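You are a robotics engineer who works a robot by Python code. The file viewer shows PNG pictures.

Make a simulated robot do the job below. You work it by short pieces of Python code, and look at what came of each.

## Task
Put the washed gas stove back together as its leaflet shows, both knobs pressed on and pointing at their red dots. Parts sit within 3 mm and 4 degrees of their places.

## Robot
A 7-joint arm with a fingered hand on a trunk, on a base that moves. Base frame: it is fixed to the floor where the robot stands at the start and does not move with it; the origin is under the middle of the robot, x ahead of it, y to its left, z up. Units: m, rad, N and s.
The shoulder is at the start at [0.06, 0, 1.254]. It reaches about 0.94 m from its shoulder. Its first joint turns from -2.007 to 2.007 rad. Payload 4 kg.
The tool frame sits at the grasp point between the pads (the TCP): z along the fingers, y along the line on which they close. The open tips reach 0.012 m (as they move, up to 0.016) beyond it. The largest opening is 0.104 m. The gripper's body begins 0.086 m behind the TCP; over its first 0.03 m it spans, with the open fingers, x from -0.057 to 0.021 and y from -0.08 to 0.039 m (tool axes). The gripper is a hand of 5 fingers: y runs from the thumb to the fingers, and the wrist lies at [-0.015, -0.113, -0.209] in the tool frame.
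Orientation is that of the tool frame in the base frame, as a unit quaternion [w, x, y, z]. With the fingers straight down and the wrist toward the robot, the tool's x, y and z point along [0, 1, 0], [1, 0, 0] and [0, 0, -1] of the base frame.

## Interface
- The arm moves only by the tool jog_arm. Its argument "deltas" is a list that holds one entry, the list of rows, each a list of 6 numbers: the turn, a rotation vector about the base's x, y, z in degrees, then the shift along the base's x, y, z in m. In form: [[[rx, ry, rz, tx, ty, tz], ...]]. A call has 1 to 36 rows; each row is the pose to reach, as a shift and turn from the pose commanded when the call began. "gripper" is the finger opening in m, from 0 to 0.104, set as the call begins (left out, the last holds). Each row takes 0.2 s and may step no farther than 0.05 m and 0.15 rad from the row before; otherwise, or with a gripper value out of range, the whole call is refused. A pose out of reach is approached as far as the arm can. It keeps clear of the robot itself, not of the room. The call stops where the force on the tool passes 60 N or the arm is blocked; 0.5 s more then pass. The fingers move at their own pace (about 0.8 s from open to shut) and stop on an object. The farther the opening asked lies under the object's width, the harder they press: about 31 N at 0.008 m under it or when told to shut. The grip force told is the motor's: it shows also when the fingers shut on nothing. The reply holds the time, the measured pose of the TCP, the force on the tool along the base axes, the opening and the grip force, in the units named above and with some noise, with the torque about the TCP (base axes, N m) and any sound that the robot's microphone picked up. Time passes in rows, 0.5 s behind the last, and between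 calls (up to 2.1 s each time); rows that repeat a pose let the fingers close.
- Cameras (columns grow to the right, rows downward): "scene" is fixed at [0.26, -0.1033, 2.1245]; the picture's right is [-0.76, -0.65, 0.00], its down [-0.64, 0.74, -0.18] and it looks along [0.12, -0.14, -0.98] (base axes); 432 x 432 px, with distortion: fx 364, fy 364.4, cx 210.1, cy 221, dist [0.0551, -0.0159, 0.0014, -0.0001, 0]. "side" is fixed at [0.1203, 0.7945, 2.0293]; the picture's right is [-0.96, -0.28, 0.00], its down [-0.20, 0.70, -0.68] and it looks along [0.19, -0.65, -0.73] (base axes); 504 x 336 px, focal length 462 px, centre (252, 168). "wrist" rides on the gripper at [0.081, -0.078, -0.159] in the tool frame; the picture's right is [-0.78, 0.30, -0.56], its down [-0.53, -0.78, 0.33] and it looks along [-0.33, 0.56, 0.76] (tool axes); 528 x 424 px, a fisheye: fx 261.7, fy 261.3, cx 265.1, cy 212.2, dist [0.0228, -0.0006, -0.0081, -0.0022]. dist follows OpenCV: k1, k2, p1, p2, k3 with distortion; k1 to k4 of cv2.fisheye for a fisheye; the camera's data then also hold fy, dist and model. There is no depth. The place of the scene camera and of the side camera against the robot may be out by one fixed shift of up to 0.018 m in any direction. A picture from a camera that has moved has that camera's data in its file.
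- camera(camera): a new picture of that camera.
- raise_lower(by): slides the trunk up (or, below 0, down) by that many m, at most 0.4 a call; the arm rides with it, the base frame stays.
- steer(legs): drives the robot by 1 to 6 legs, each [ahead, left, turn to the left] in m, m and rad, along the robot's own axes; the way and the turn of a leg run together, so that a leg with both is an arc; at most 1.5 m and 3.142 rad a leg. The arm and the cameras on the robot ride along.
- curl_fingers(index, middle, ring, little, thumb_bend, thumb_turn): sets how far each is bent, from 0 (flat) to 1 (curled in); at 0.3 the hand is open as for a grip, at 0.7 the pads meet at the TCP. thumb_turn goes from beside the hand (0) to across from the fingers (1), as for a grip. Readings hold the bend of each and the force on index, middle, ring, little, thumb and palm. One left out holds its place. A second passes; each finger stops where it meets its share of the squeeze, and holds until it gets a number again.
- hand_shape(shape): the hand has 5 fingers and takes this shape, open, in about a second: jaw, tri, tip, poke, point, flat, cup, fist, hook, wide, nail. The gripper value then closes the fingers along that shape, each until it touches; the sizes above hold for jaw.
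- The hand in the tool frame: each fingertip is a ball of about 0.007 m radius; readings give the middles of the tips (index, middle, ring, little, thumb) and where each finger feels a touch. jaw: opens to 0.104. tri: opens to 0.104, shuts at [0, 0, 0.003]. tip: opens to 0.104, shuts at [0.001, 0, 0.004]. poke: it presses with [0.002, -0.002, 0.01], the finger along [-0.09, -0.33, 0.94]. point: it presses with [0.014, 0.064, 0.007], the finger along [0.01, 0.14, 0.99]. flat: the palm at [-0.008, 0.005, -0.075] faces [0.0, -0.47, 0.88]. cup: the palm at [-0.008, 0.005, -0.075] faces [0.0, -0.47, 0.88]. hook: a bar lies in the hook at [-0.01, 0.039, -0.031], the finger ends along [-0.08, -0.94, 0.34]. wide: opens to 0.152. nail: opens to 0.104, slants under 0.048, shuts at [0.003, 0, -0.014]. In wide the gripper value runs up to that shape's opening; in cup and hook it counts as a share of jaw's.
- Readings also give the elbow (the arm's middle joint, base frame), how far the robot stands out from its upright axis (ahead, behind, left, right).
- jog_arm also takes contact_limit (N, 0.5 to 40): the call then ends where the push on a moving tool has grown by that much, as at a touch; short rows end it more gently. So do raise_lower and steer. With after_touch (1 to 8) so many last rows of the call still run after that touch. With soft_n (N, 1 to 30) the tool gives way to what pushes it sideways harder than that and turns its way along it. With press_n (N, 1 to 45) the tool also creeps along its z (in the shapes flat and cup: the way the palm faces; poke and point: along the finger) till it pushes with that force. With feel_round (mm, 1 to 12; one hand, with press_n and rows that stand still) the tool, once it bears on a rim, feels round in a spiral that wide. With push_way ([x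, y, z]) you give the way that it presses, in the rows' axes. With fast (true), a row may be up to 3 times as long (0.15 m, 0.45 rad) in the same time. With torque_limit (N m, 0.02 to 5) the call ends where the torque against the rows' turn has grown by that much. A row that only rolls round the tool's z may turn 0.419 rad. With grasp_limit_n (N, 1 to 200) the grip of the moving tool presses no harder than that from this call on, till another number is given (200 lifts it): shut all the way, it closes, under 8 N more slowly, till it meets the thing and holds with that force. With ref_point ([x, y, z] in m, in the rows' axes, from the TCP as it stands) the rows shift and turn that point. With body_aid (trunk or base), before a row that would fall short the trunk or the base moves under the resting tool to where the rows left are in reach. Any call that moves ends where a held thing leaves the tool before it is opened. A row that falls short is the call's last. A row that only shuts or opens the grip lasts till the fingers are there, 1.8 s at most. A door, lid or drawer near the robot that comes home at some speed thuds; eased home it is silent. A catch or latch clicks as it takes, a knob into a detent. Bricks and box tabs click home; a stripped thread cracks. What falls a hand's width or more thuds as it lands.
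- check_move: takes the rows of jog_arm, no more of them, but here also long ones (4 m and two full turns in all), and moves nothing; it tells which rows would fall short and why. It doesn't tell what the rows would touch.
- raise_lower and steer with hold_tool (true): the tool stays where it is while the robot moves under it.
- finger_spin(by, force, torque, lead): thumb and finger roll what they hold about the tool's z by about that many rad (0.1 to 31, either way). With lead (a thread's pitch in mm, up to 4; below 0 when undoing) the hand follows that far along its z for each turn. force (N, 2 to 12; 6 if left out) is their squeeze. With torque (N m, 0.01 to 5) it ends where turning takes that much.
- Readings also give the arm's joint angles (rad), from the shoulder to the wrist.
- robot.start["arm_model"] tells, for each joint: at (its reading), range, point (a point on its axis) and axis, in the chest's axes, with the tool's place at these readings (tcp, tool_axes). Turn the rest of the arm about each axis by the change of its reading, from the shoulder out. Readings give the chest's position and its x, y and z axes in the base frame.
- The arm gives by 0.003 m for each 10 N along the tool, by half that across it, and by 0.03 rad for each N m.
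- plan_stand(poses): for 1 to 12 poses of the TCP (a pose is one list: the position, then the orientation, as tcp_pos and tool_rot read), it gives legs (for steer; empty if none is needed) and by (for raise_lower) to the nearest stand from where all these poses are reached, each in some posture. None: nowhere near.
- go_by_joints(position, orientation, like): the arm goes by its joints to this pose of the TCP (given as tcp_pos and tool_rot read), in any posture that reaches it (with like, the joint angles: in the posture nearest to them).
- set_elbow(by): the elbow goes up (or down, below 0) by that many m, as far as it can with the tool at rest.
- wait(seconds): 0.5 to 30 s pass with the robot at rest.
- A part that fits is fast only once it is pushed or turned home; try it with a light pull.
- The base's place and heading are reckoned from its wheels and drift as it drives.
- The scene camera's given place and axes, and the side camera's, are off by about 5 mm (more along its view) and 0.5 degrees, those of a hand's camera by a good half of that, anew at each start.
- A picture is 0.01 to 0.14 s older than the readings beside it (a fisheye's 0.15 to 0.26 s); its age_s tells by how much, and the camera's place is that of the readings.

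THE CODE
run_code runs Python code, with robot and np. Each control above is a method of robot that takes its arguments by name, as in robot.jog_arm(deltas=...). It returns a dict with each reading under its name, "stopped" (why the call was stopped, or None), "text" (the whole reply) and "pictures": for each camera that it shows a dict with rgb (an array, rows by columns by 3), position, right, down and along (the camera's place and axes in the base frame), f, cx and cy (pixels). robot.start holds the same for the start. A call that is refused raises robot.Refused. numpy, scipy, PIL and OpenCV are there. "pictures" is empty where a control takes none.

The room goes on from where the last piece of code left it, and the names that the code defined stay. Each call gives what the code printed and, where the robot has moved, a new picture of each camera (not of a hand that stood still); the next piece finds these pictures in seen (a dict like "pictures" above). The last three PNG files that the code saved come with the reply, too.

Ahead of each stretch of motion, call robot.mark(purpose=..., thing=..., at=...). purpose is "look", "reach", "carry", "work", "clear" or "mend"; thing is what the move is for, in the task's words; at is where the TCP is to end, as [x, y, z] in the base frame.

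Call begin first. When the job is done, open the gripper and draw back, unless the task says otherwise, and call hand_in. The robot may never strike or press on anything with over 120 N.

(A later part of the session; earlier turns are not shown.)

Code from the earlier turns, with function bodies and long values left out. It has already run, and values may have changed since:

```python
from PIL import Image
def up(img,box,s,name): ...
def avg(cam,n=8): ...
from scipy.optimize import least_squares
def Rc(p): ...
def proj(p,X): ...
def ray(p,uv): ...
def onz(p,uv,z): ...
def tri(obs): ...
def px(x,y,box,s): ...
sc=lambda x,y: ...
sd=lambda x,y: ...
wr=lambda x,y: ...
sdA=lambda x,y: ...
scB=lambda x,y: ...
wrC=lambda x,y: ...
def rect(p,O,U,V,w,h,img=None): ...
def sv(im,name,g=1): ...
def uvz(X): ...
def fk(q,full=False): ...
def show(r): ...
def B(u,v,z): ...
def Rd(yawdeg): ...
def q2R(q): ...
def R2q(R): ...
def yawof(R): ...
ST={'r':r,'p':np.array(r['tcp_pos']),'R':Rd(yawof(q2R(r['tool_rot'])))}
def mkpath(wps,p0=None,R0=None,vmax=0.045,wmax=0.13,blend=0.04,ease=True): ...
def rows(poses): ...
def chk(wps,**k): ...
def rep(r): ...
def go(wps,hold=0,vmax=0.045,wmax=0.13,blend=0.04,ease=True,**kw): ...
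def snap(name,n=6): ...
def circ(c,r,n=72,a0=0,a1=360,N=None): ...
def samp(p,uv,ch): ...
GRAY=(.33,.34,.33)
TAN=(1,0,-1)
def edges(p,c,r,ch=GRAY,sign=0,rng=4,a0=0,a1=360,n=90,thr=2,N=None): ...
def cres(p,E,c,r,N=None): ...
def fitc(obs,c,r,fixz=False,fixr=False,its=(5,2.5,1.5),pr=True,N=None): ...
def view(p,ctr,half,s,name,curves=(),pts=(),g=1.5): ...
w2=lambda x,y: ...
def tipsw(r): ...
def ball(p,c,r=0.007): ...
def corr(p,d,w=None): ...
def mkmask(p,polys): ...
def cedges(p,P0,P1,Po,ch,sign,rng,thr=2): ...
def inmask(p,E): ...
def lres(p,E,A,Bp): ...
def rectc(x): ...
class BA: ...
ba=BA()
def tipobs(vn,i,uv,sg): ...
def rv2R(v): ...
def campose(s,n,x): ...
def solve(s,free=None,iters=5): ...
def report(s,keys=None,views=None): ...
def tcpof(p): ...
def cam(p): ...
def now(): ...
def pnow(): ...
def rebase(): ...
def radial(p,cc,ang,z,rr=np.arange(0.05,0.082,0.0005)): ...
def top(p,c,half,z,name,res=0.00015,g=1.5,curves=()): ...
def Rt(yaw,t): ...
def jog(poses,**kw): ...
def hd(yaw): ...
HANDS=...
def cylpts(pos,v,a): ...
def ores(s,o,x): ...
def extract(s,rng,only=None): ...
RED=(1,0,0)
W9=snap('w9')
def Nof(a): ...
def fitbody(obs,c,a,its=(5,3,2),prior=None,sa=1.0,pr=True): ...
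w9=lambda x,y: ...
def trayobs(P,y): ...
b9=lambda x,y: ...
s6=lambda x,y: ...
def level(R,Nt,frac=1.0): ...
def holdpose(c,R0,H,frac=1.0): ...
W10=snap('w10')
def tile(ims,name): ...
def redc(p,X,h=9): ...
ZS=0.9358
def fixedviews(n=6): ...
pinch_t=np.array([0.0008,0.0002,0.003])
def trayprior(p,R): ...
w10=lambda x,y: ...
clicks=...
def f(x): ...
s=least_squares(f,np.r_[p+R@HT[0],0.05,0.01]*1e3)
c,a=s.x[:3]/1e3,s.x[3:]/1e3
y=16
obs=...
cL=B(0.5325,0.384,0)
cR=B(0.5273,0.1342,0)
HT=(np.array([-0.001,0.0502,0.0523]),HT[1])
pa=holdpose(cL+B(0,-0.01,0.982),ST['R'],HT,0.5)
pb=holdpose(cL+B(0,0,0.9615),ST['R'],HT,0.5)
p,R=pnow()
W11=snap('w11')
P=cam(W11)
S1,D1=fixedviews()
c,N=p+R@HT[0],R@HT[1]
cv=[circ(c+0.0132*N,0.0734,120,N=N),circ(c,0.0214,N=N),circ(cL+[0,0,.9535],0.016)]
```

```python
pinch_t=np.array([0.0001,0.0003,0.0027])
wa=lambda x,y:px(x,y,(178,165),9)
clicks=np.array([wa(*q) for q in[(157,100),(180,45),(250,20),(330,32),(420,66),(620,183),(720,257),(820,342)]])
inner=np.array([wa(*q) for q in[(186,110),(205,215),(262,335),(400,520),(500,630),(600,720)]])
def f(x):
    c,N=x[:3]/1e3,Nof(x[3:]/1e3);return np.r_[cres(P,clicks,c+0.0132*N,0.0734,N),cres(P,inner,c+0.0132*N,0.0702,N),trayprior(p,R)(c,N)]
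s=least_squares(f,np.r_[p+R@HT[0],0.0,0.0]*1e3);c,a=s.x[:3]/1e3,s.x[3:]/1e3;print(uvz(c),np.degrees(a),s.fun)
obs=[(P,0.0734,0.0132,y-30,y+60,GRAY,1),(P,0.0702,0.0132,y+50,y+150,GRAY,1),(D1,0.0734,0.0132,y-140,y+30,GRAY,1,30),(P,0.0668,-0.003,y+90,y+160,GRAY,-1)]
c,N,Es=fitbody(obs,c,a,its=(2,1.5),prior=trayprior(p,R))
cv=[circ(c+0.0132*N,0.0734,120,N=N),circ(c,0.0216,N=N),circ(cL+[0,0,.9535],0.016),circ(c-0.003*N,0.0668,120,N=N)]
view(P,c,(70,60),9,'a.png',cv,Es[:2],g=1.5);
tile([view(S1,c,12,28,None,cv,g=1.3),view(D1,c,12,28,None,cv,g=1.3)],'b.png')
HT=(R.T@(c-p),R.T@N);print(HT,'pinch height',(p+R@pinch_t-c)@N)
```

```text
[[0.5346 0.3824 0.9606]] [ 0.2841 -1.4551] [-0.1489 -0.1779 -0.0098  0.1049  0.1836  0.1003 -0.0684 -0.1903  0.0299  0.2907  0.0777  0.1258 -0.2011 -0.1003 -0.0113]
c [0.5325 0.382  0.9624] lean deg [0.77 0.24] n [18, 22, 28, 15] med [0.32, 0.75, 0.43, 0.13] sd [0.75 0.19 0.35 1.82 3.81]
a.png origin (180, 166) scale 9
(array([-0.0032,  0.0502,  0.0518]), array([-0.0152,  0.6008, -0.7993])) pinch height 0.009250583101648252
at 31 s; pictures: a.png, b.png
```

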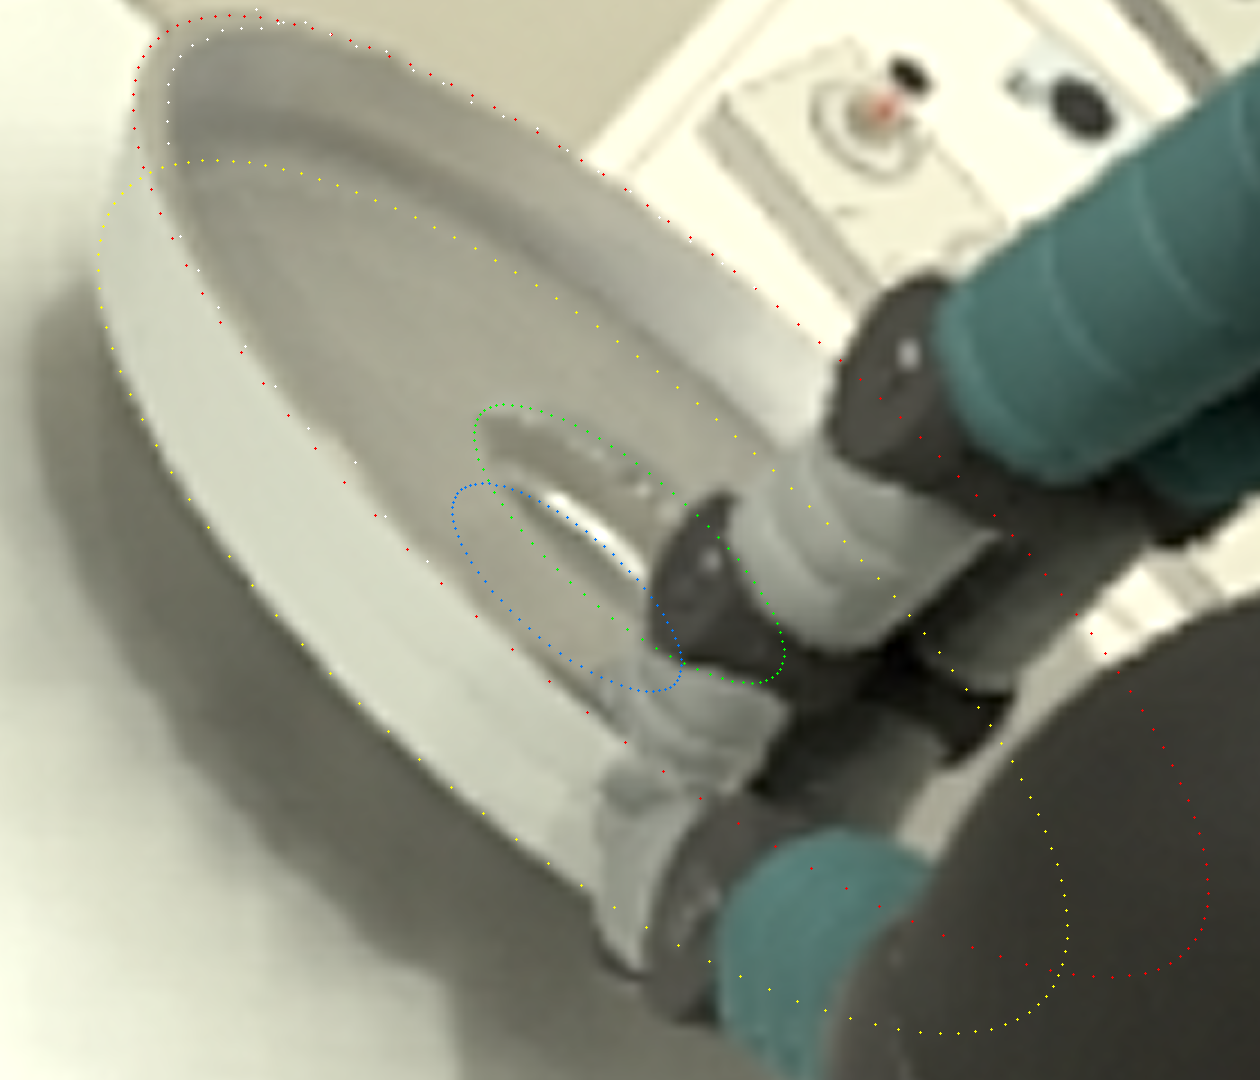

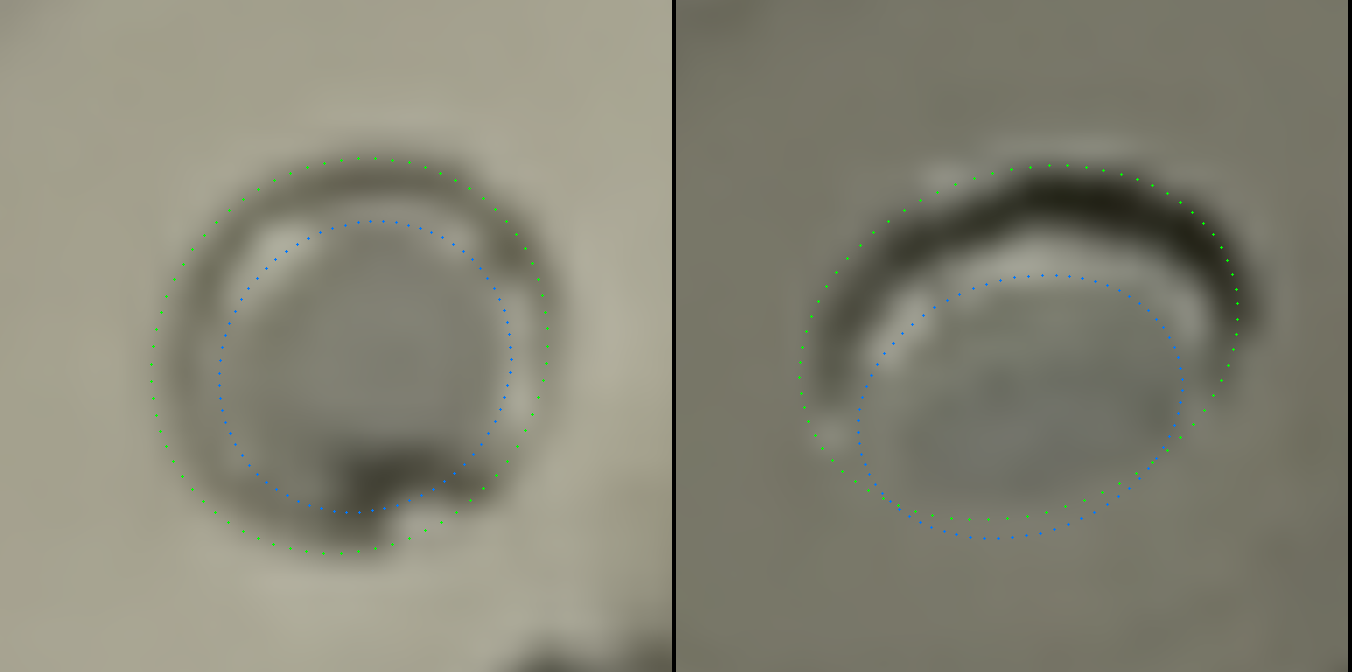

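```python
p0=ST['p'].copy();d=B(0.0003,0.0024,0)
ps=[(p0+d+[0,0,-z],ST['R']) for z in(0.001,0.003,0.006,0.009,0.012,0.015,0.018,0.0205,0.0222,0.0222,0.0222)]
r=jog(ps,contact_limit=3.5);p,R=pnow()
W12=snap('w12');mkmask(W12,[HANDS]);P=cam(W12);S1,D1=fixedviews()
c=cL+[0,0,ZS+0.003];N=np.array([0,0,1.])
cv=[circ(c+0.0132*N,0.0734,120,N=N),circ(c,0.0216,N=N),circ(cL+[0,0,.9535],0.016),circ(c-0.003*N,0.0668,120,N=N)]
view(P,c,(80,70),7,'a.png',cv,g=1.5);
tile([view(S1,c,28,12,None,cv,g=1.3),view(D1,c,28,12,None,cv,g=1.3)],'b.png')
```

```text
t 32.9 stop: None | uvz [0.4646 0.3677 0.9517] yaw 15.9 tilt [32.89  8.07] err mm [ 1.2 -1.2 -0.8]
   F [ 0.1 -0.2 -0.4] T [-0.    0.09  0.01] w 0.0002 gf 30.8 ff [14.4, 15.7, 0.0, 0.0, 30.9, 0.1] q [-0.878, 1.388, 0.525, 1.248, 0.813, -1.248, -0.777]
   >> mean force: [-0.31, -0.03, -0.54]
   >> touch: [[0.0087, 0.0037, 0.0022], [-0.0085, 0.0018, 0.0021], -, -, [0.0001, -0.0015, 0.0027]]
   >> joints allow a turn about the tool's z of: [1.571, -3.316]
now [0.4639 0.3686 0.9524] yaw 15.87 tilt [32.78  8.24] err [0. 0. 0.]
a.png origin (169, 157) scale 7
at 33 s; pictures: scene, wrist, side, a.png, b.png
```

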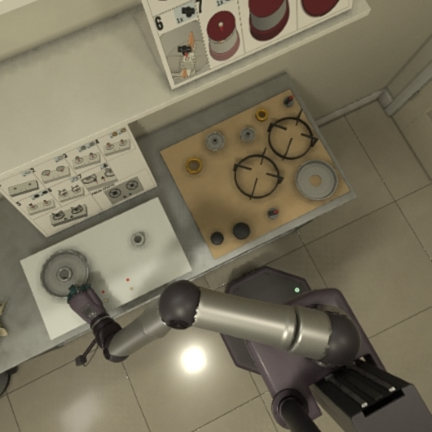

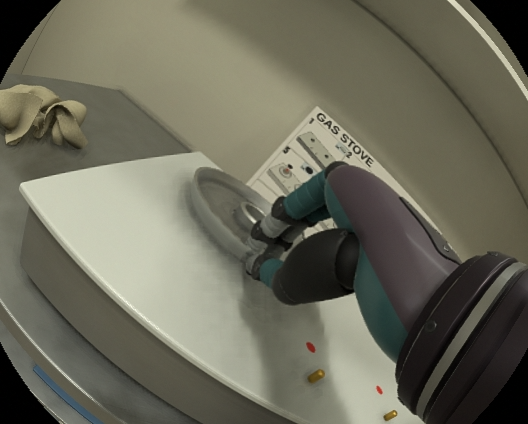

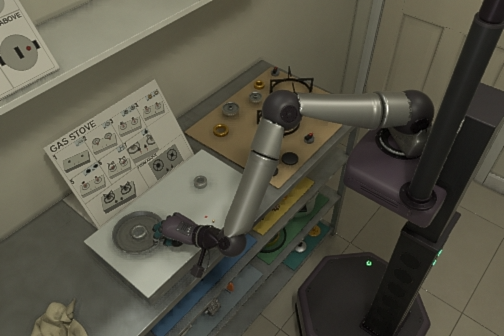

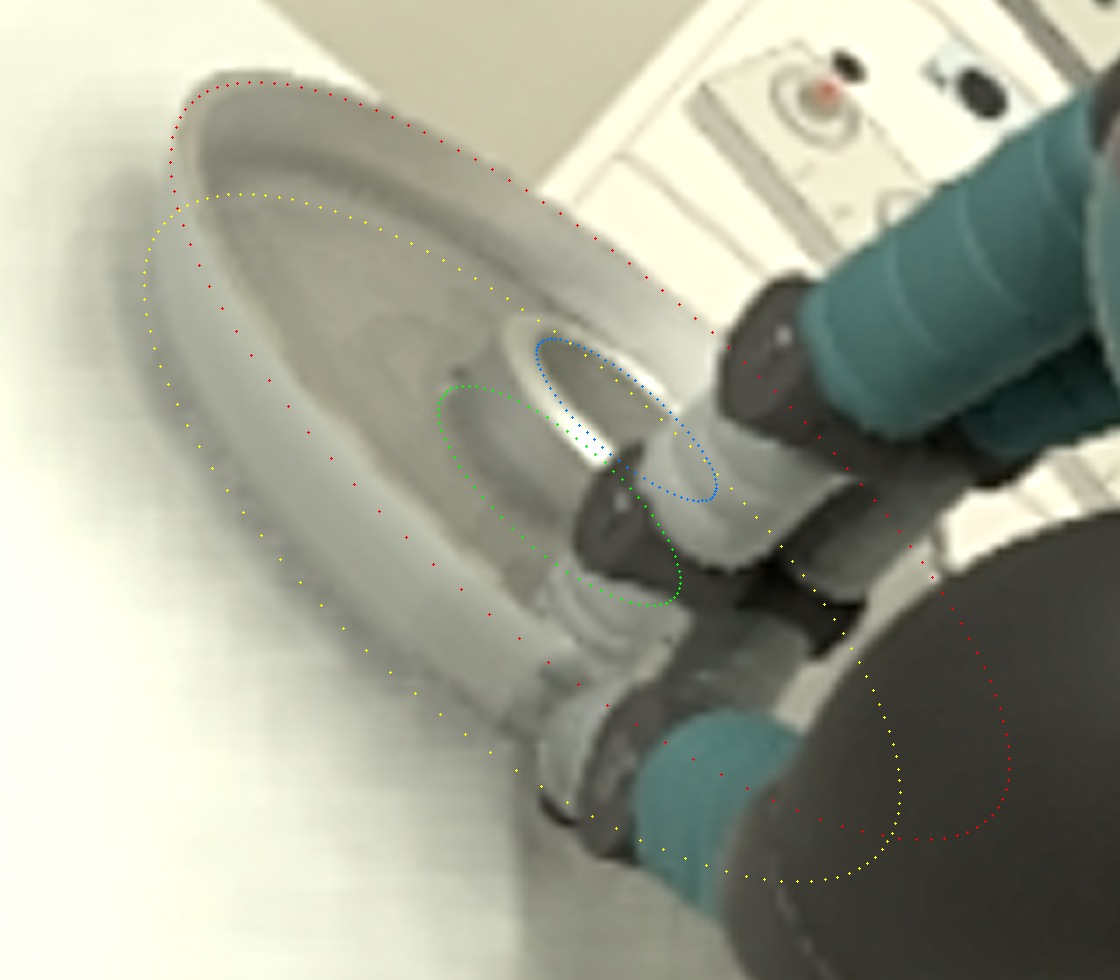

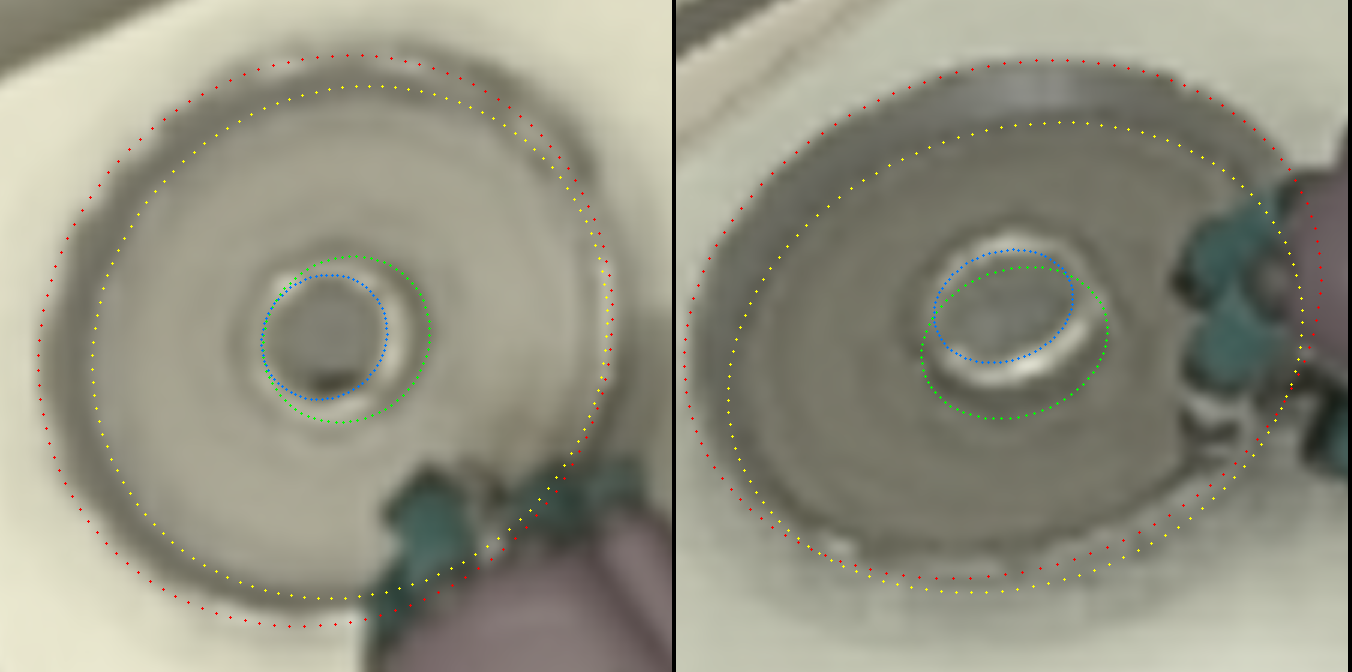

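```python
p0,R0=ST['p'].copy(),ST['R'].copy()
back=np.array([0,0,1.])*np.cos(.38)-hd(16)*np.sin(.38)
robot.mark(purpose='clear',thing='drip tray',at=(p0+back*0.035).tolist())
r=jog([(p0,R0),(p0+back*0.002,R0),(p0+back*0.012,R0),(p0+back*0.035,R0)],gripper=0.013)
cB=B(0.4470,-0.5065,0);yawB=-12;Rg=Rt(yawB,20);pg=cB-hd(yawB)*0.0712+[0,0,0.8742]
robot.mark(purpose='reach',thing='second drip tray',at=pg.tolist())
wps=[(B(0.47,0.28,1.02),Rt(14,26)),(B(0.52,-0.12,1.02),Rt(0,18)),(B(0.42,-0.42,0.975),Rt(-10,20)),(pg-Rg[:,2]*0.028,Rg)]
chk(wps+[(pg,Rg)])
S1,D1=fixedviews(4)
tile([view(S1,c,28,12,None,cv,g=1.3),view(D1,c,28,12,None,cv,g=1.3)],'b.png')
```

```text
t 35.0 stop: None | uvz [0.4535 0.3661 0.9845] yaw 16.0 tilt [32.94  8.19] err mm [ 2.1  1.1 -0.4]
   F [ 0.2 -0.   0. ] T [-0.01  0.01 -0.02] w 0.0142 gf 0.1 ff [0.1, 0.0, 0.1, 0.0, 0.1, 0.1] q [-0.871, 1.306, 0.546, 1.328, 0.845, -1.274, -0.792]
   >> joints allow a turn about the tool's z of: [1.92, -3.665]
every row is in reach
fingertips at the last pose, as now bent (base frame): [[0.176, -0.6, 0.875], [0.167, -0.612, 0.874], [0.125, -0.604, 0.924], [0.116, -0.611, 0.929], [0.149, -0.591, 0.866]]
at 35 s; pictures: scene, wrist, side, b.png
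```

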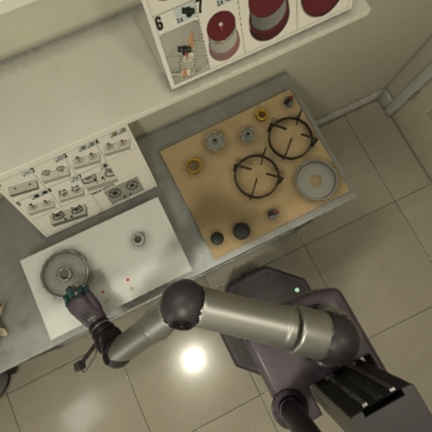

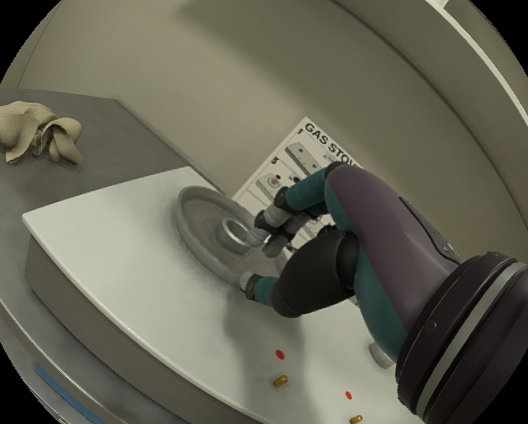

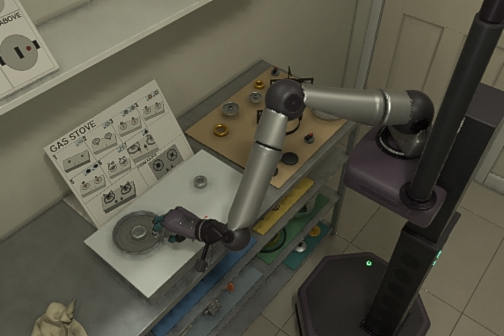

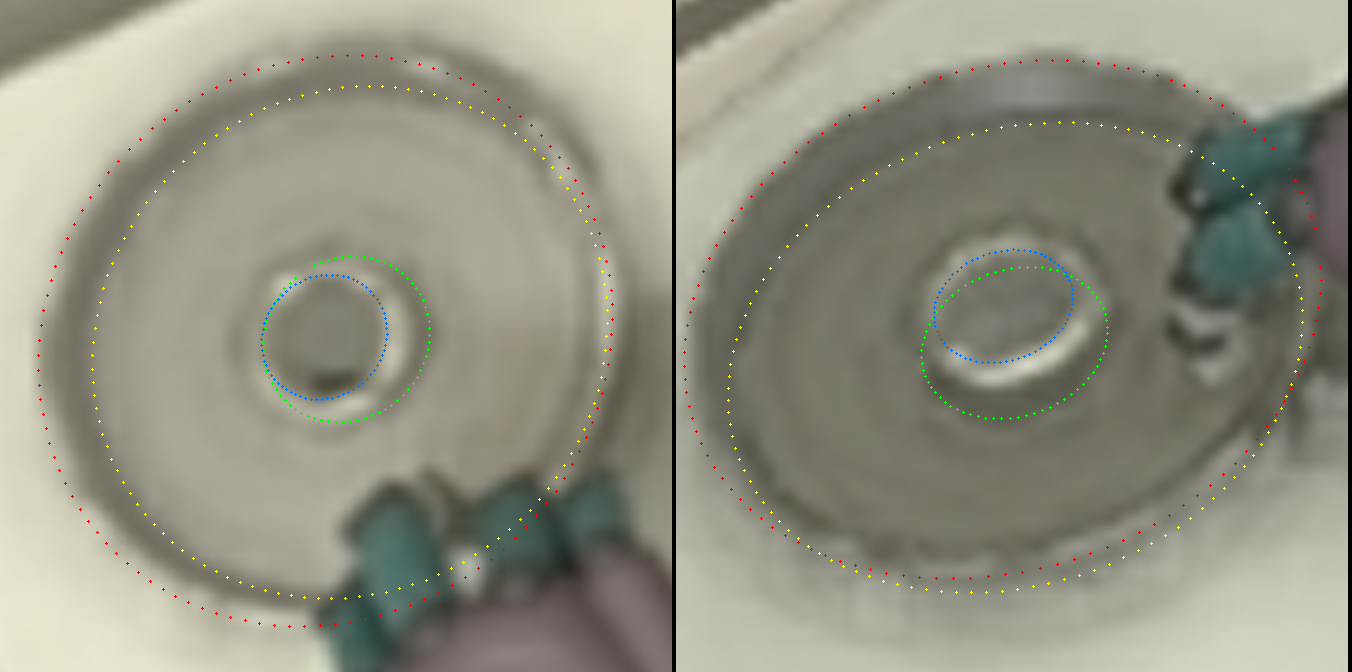

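```python
r=go(wps,blend=0.08,hold=2);p,R=pnow();print(r['fingertips'])
W13=snap('w13');mkmask(W13,[HANDS]);P=cam(W13)
y=yawB
c,N,Es=fitbody([(P,0.0734,0.0132,y-30,y+90,TAN,1),(P,0.0734,0.0132,y+110,y+160,GRAY,-1),(P,0.0214,0,0,360,TAN,-1)],cB+[0,0,0.8618],[0,0],sa=1e-4,prior=lambda c,N:np.array([(c[2]-0.8618)/0.0002]))
view(P,c,(100,90),6,'a.png',[circ(c+0.0132*N,0.0734,120,N=N),circ(c,0.0214,N=N)],g=1.5);
```

```text
t 40.7 stop: None | uvz [ 0.3669 -0.4897  0.9014] yaw -12.0 tilt [19.06 -4.27] err mm [-1.1  0.   0.9]
   F [-0.4 -0.6  0.2] T [ 0.02  0.03 -0.02] w 0.0135 gf 0.1 ff [0.0, 0.0, 0.0, 0.0, 0.0, 0.1] q [1.112, 1.114, -0.005, 2.079, -0.881, -1.03, -0.047]
   >> mean force: [-0.14, -0.09, -0.08]
   >> joints allow a turn about the tool's z of: [5.411, -5.061]
now [ 0.3668 -0.489   0.9018] yaw -12.00 tilt [19.09 -4.12] err [0. 0. 0.]
[[0.0078, 0.0141, 0.0041], [-0.0087, 0.0129, 0.0041], [-0.0252, -0.007, -0.0563], [-0.0361, -0.0085, -0.0621], [0.0004, -0.015, 0.0022]]
c [ 0.4468 -0.504   0.8618] lean deg [0. 0.] n [23, 12, 54] med [0.15, 0.26, 0.65] sd [0.12 0.11 0.06 0.1  0.1 ]
a.png origin (143, 127) scale 6
at 41 s; pictures: scene, wrist, side, a.png
```

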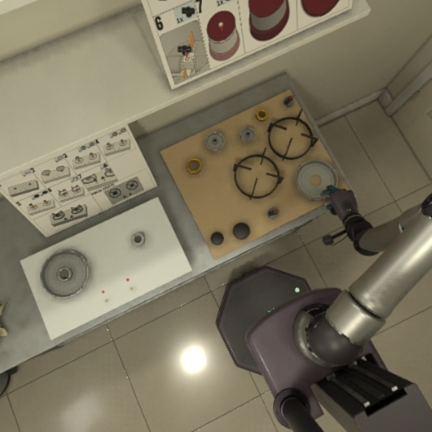

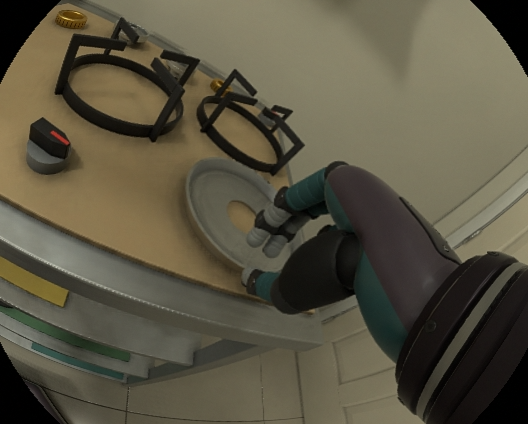

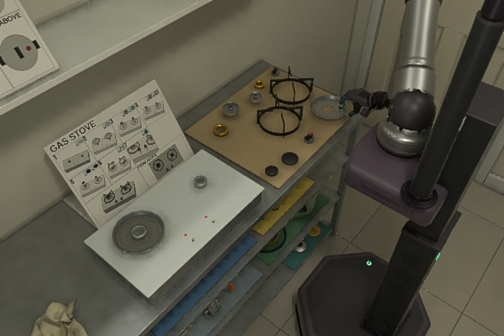

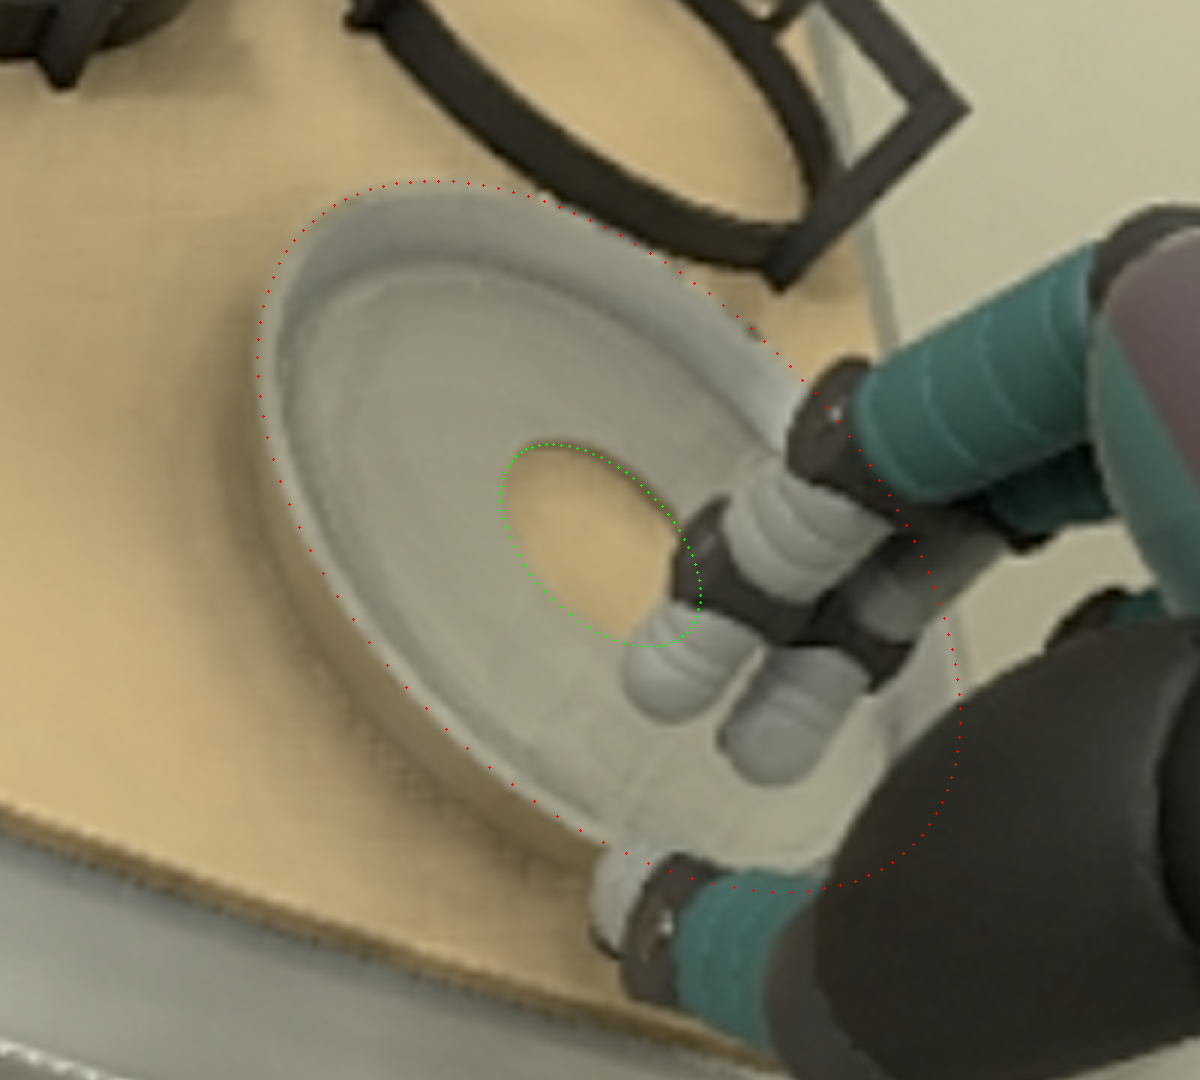

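```python
fitc([(P,dict(ch=TAN,sign=-1,a0=-60,a1=170))],c,0.0214,fixz=True,its=(2,1.5));
cB=c*[1,1,0];pg=cB-hd(yawB)*0.0714+[0,0,0.8746]
r=go([(pg-Rg[:,2]*0.016,Rg),(pg,Rg)],vmax=0.006,contact_limit=5);p,R=pnow()
assert abs(p[2]-pg[2])<0.0025
r=jog([(pg+[0,0,-0.0015],Rg)]*2,gripper=0.0);p,R=pnow()
assert min(r['finger forces'][i] for i in(0,1,4))>6
robot.mark(purpose='carry',thing='second drip tray',at=B(0.458,0.122,0.952).tolist())
r=go([(ST['p']+[0,0,0.02],Rt(yawB,33)),(ST['p']+B(0.02,0.02,0.09),Rt(yawB,34))],vmax=0.02,wmax=0.11,blend=0.01,hold=1);p,R=pnow()
W14=snap('w14');P=cam(W14);c,N=p+R@HT[0],R@HT[1]
view(P,c,(90,80),6,'a.png',[circ(c+0.0132*N,0.0734,120,N=N),circ(c,0.0214,N=N)],g=1.5);
```

```text
c [ 0.4478 -0.5028  0.8618] r 0.0199 n [90] med 0.21
t 42.4 stop: None | uvz [ 0.3788 -0.4877  0.8759] yaw -12.1 tilt [19.08 -4.45] err mm [1.8 1.4 1.3]
   F [-0.9  0.7  3.6] T [0.02 0.07 0.01] w 0.0135 gf 0.1 ff [0.1, 0.1, 0.1, 0.1, 3.2, 0.1] q [1.091, 1.197, 0.007, 2.014, -0.845, -1.037, -0.072]
   >> touch: [-, -, -, -, [0.0037, -0.0161, 0.0113]]
   >> joints allow a turn about the tool's z of: [5.585, -5.061]
now [ 0.3765 -0.4891  0.8755] yaw -12.02 tilt [19.15 -4.1 ] err [0. 0. 0.]
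t 43.4 stop: None | uvz [ 0.379  -0.4903  0.8721] yaw -12.1 tilt [19.08 -4.45] err mm [ 2.  -1.2 -1. ]
   F [-0.8  0.9  2. ] T [-0.01 -0.06  0.01] w 0.0018 gf 30.8 ff [7.3, 6.8, 0.0, 0.1, 14.3, 0.0] q [1.091, 1.208, 0.007, 2.007, -0.843, -1.037, -0.073]
   >> touch: [[0.0083, 0.0021, 0.004], [-0.0088, 0.0006, 0.0039], -, -, [-0.0004, -0.0007, 0.0024]]
   >> joints allow a turn about the tool's z of: [5.585, -5.061]
now [ 0.3778 -0.4894  0.8724] yaw -12.20 tilt [19.11 -4.07] err [0. 0. 0.]
t 45.4 stop: None | uvz [ 0.3976 -0.4692  0.9603] yaw -12.2 tilt [31.47 -6.72] err mm [-0.1  0.1 -2.1]
   F [-0.  -0.7 -0.6] T [0.03 0.09 0.  ] w 0.0 gf 30.8 ff [15.4, 13.8, 0.1, 0.0, 29.4, 0.0] q [1.159, 1.087, 0.073, 2.166, -0.873, -1.258, -0.134]
   >> touch: [[0.0103, 0.0035, 0.0028], [-0.0074, 0.0027, 0.0025], -, -, [0.0013, 0.0, 0.0028]]
   >> joints allow a turn about the tool's z of: [5.061, -5.061]
now [ 0.398  -0.4682  0.9602] yaw -12.13 tilt [31.3  -6.58] err [0. 0. 0.]
a.png origin (160, 146) scale 6
at 45 s; pictures: scene, wrist, side, a.png
```

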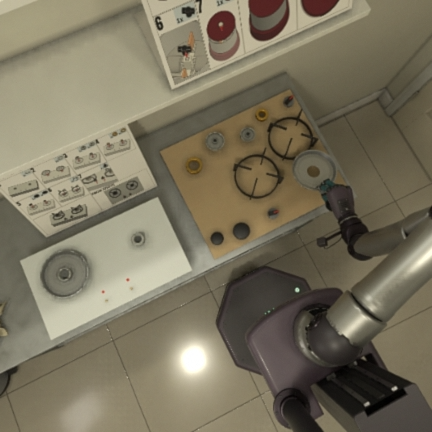

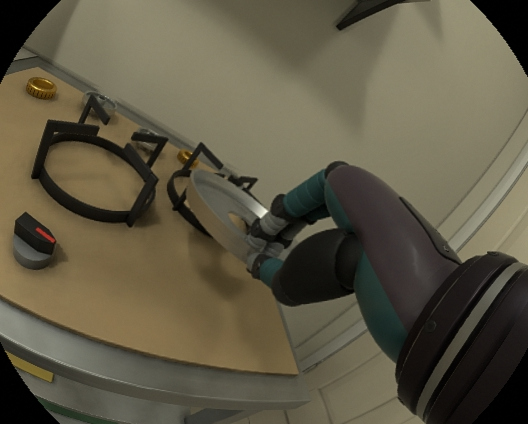

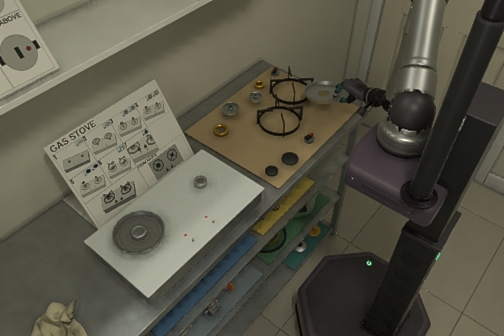

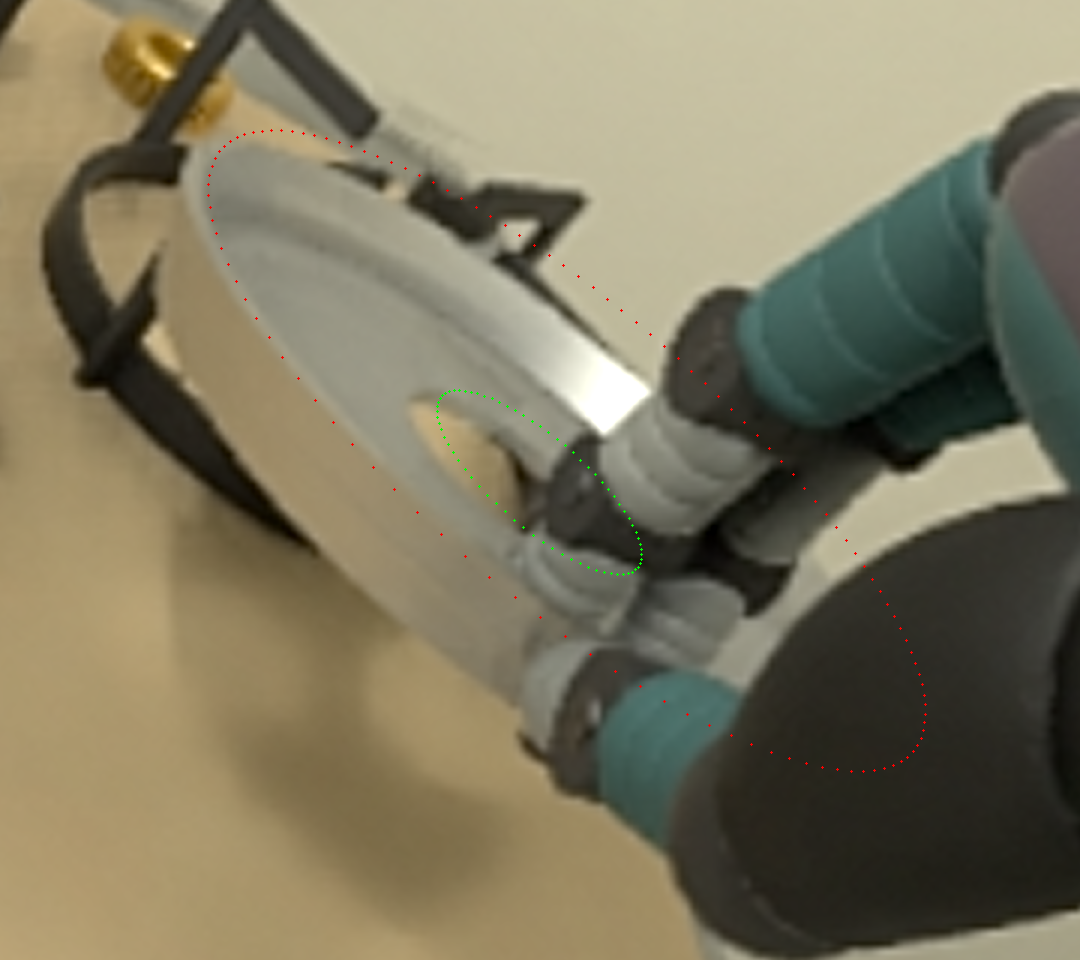

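```python
HB=(np.array([0.001,0.0475,0.0545]),np.array([-0.01,0.635,-0.772]));HB=(HB[0],HB[1]/np.linalg.norm(HB[1]))
Rp=Rt(8,37)
pa=holdpose(cR+B(0.005,-0.07,0.995),Rp,HB,0.3);pb=holdpose(cR+B(0,0,0.966),Rp,HB,0.3)
wps=[(B(0.50,-0.30,1.005),Rt(-3,35)),pa,pb]
chk(wps)
r=go(wps,vmax=0.036,blend=0.07,hold=3);p,R=pnow()
W15=snap('w15');mkmask(W15,[HANDS]);P=cam(W15);S1,D1=fixedviews()
c,N=p+R@HB[0],R@HB[1];y=8
obs=[(P,0.0734,0.0132,y-30,y+60,GRAY,1),(D1,0.0734,0.0132,y-140,y+30,GRAY,1,30),(P,0.0668,-0.003,y+90,y+160,GRAY,-1),(S1,0.0734,0.0132,y-120,y+120,GRAY,1,30)]
c,N,Es=fitbody(obs,c,uvz(N)[0][:2],its=(5,3,1.5),prior=trayprior(p,R))
cv=[circ(c+0.0132*N,0.0734,120,N=N),circ(c,0.0216,N=N),circ(cR+[0,0,.9535],0.012),circ(c-0.003*N,0.0668,120,N=N)]
view(P,c,(70,60),9,'a.png',cv,Es[:1],g=1.5);
tile([view(S1,c,26,13,None,cv,g=1.3),view(D1,c,26,13,None,cv,g=1.3)],'b.png')
```

```text
every row is in reach
fingertips at the last pose, as now bent (base frame): [[0.479, -0.055, 0.981], [0.475, -0.072, 0.981], [0.42, -0.075, 1.03], [0.414, -0.086, 1.033], [0.467, -0.061, 0.977]]
t 50.6 stop: None | uvz [0.4577 0.1235 0.9808] yaw 8.4 tilt [34.77  4.79] err mm [0.5 0.1 0.8]
   F [-1.  -0.3 -1.3] T [-0.01  0.05  0.01] w 0.0 gf 30.8 ff [16.9, 14.0, 0.0, 0.0, 30.5, 0.0] q [-0.148, 1.468, 0.887, 2.016, 0.29, -1.772, -0.799]
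   >> mean force: [0.39, 0.14, -1.04]
   >> touch: [[0.0096, 0.0031, 0.0037], [-0.0093, 0.0036, 0.0015], -, -, [0.0006, 0.0007, 0.0024]]
   >> joints allow a turn about the tool's z of: [3.665, -6.283]
now [0.4565 0.1216 0.9806] yaw 8.37 tilt [34.75  4.76] err [0. 0. 0.]
c [0.5271 0.1321 0.9658] lean deg [ 3.87 -0.11] n [16, 30, 13, 23] med [0.29, 0.18, 0.07, 0.71] sd [0.16 0.24 0.19 1.69 3.51]
a.png origin (174, 167) scale 9
at 51 s; pictures: scene, wrist, side, a.png, b.png
```

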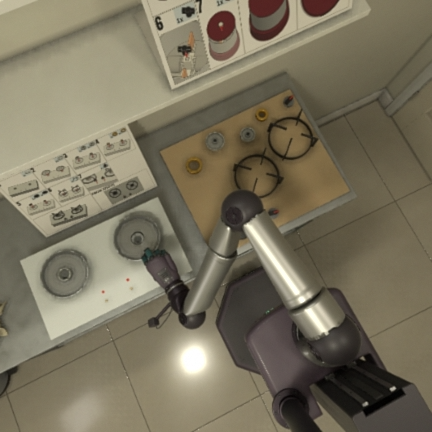

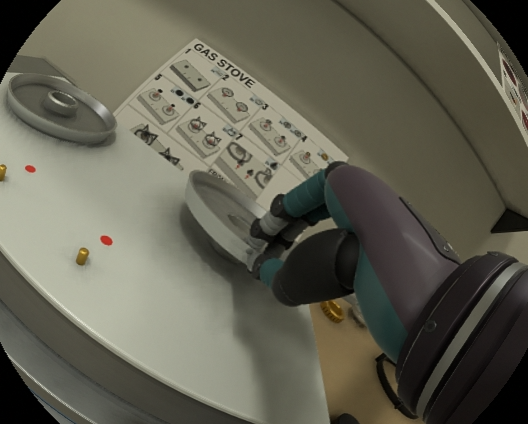

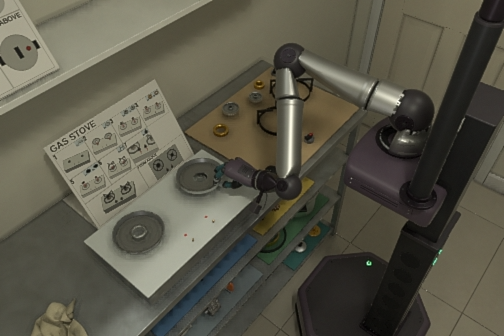

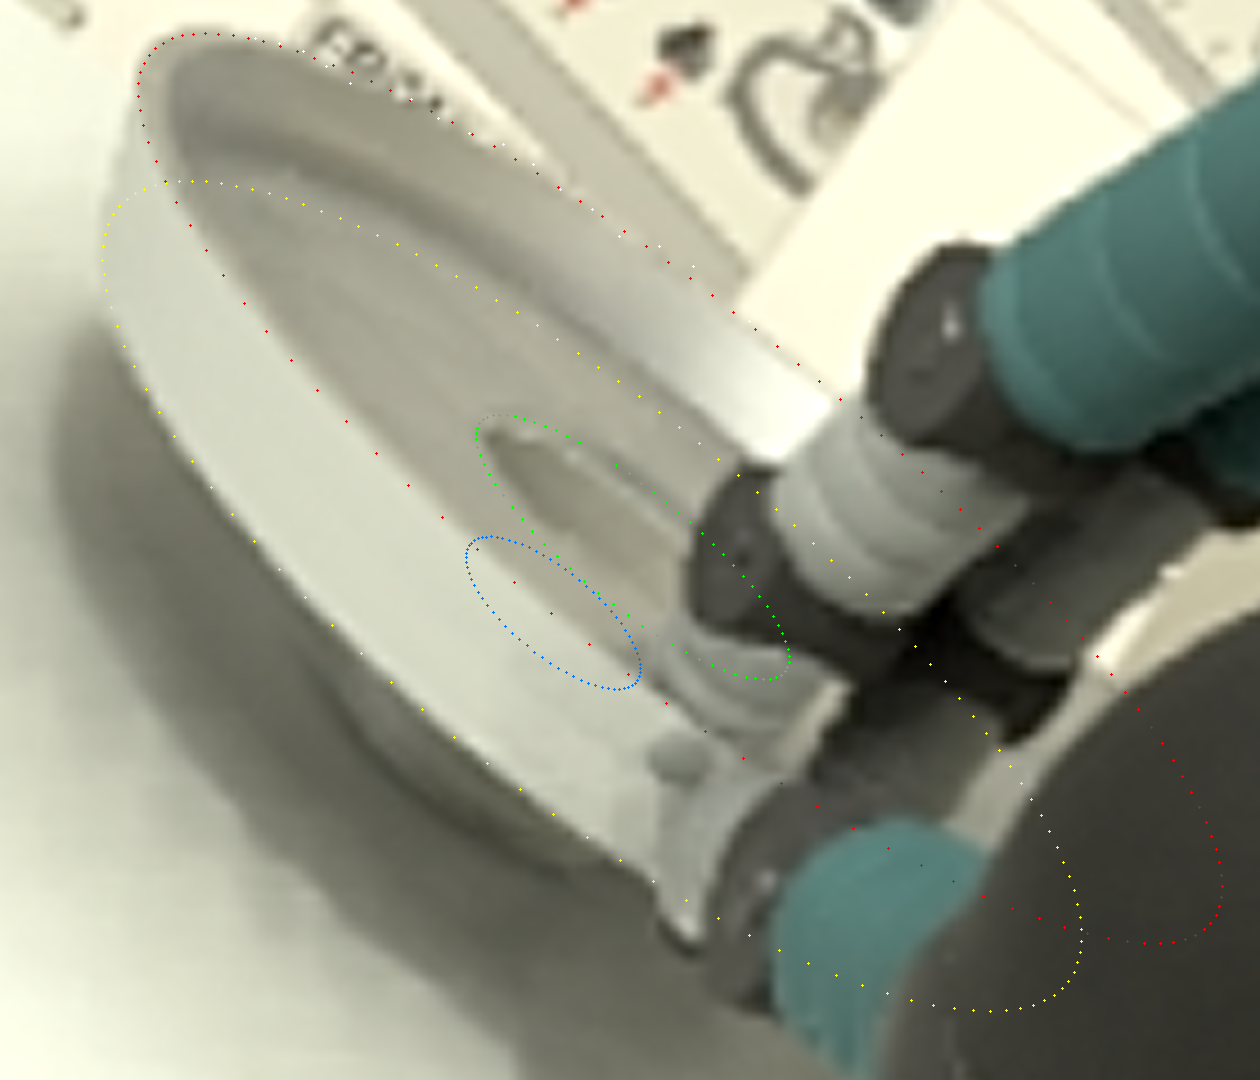

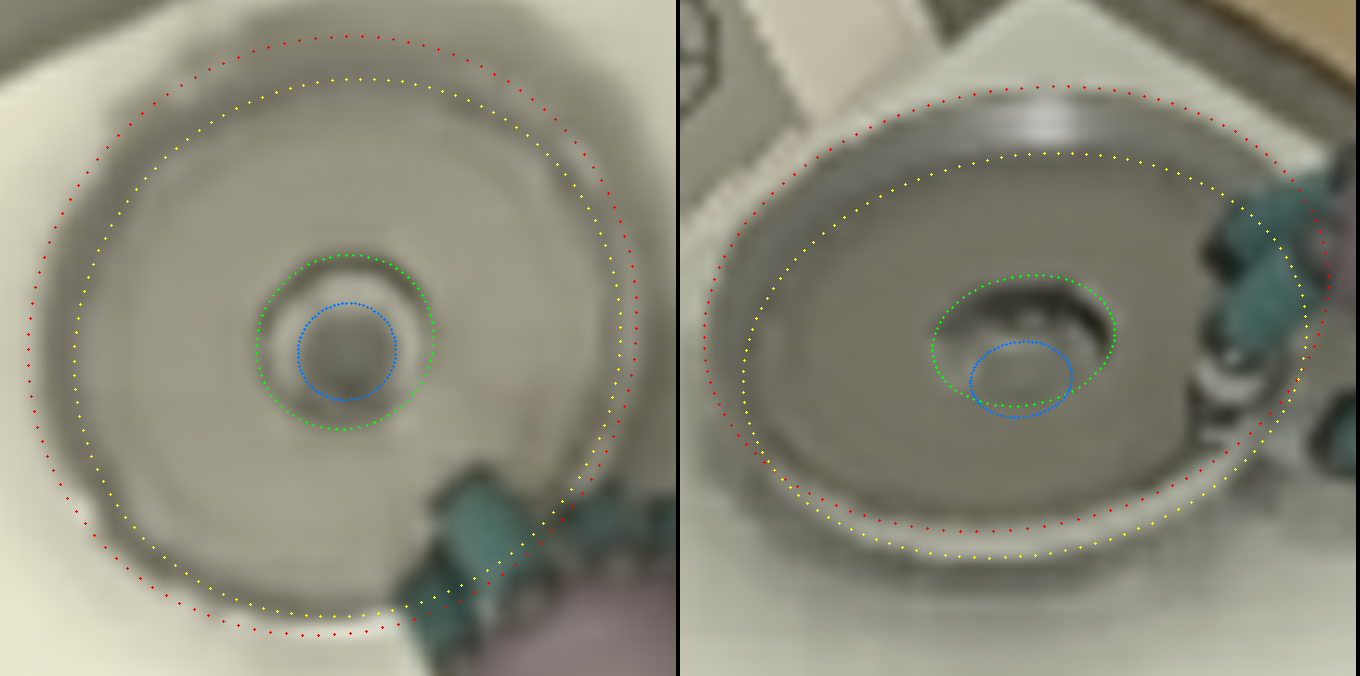

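```python
p0=ST['p'].copy();d=B(0.0001,0.002,0)
ps=[(p0+d+[0,0,-z],ST['R']) for z in(0.002,0.006,0.009,0.012,0.015,0.018,0.021,0.024,0.0265,0.028,0.028)]
r=jog(ps,contact_limit=3.5);p,R=pnow()
W16=snap('w16');mkmask(W16,[HANDS]);P=cam(W16);S1,D1=fixedviews(4)
c=cR+[0,0,ZS+0.003];N=np.array([0,0,1.])
cv=[circ(c+0.0132*N,0.0734,120,N=N),circ(c,0.0216,N=N),circ(cR+[0,0,.9535],0.012),circ(c-0.003*N,0.0668,120,N=N)]
view(P,c,(80,70),6,'a.png',cv,g=1.5);
```

```text
t 53.0 stop: None | uvz [0.4574 0.1237 0.9533] yaw 8.5 tilt [34.77  4.84] err mm [0.8 0.  0.7]
   F [-0.7  0.5 -1.2] T [-0.01  0.05  0.03] w 0.0 gf 30.9 ff [15.1, 14.5, 0.0, 0.0, 30.0, 0.0] q [-0.169, 1.525, 0.845, 1.969, 0.248, -1.77, -0.773]
   >> touch: [[0.0087, 0.0023, 0.0038], [-0.0082, 0.0022, 0.0019], -, -, [0.0006, -0.001, 0.0026]]
   >> joints allow a turn about the tool's z of: [3.316, -6.283]
now [0.4565 0.1233 0.952 ] yaw 8.60 tilt [34.78  4.8 ] err [0. 0. 0.]
a.png origin (165, 156) scale 6
at 53 s; pictures: scene, wrist, side, a.png
```

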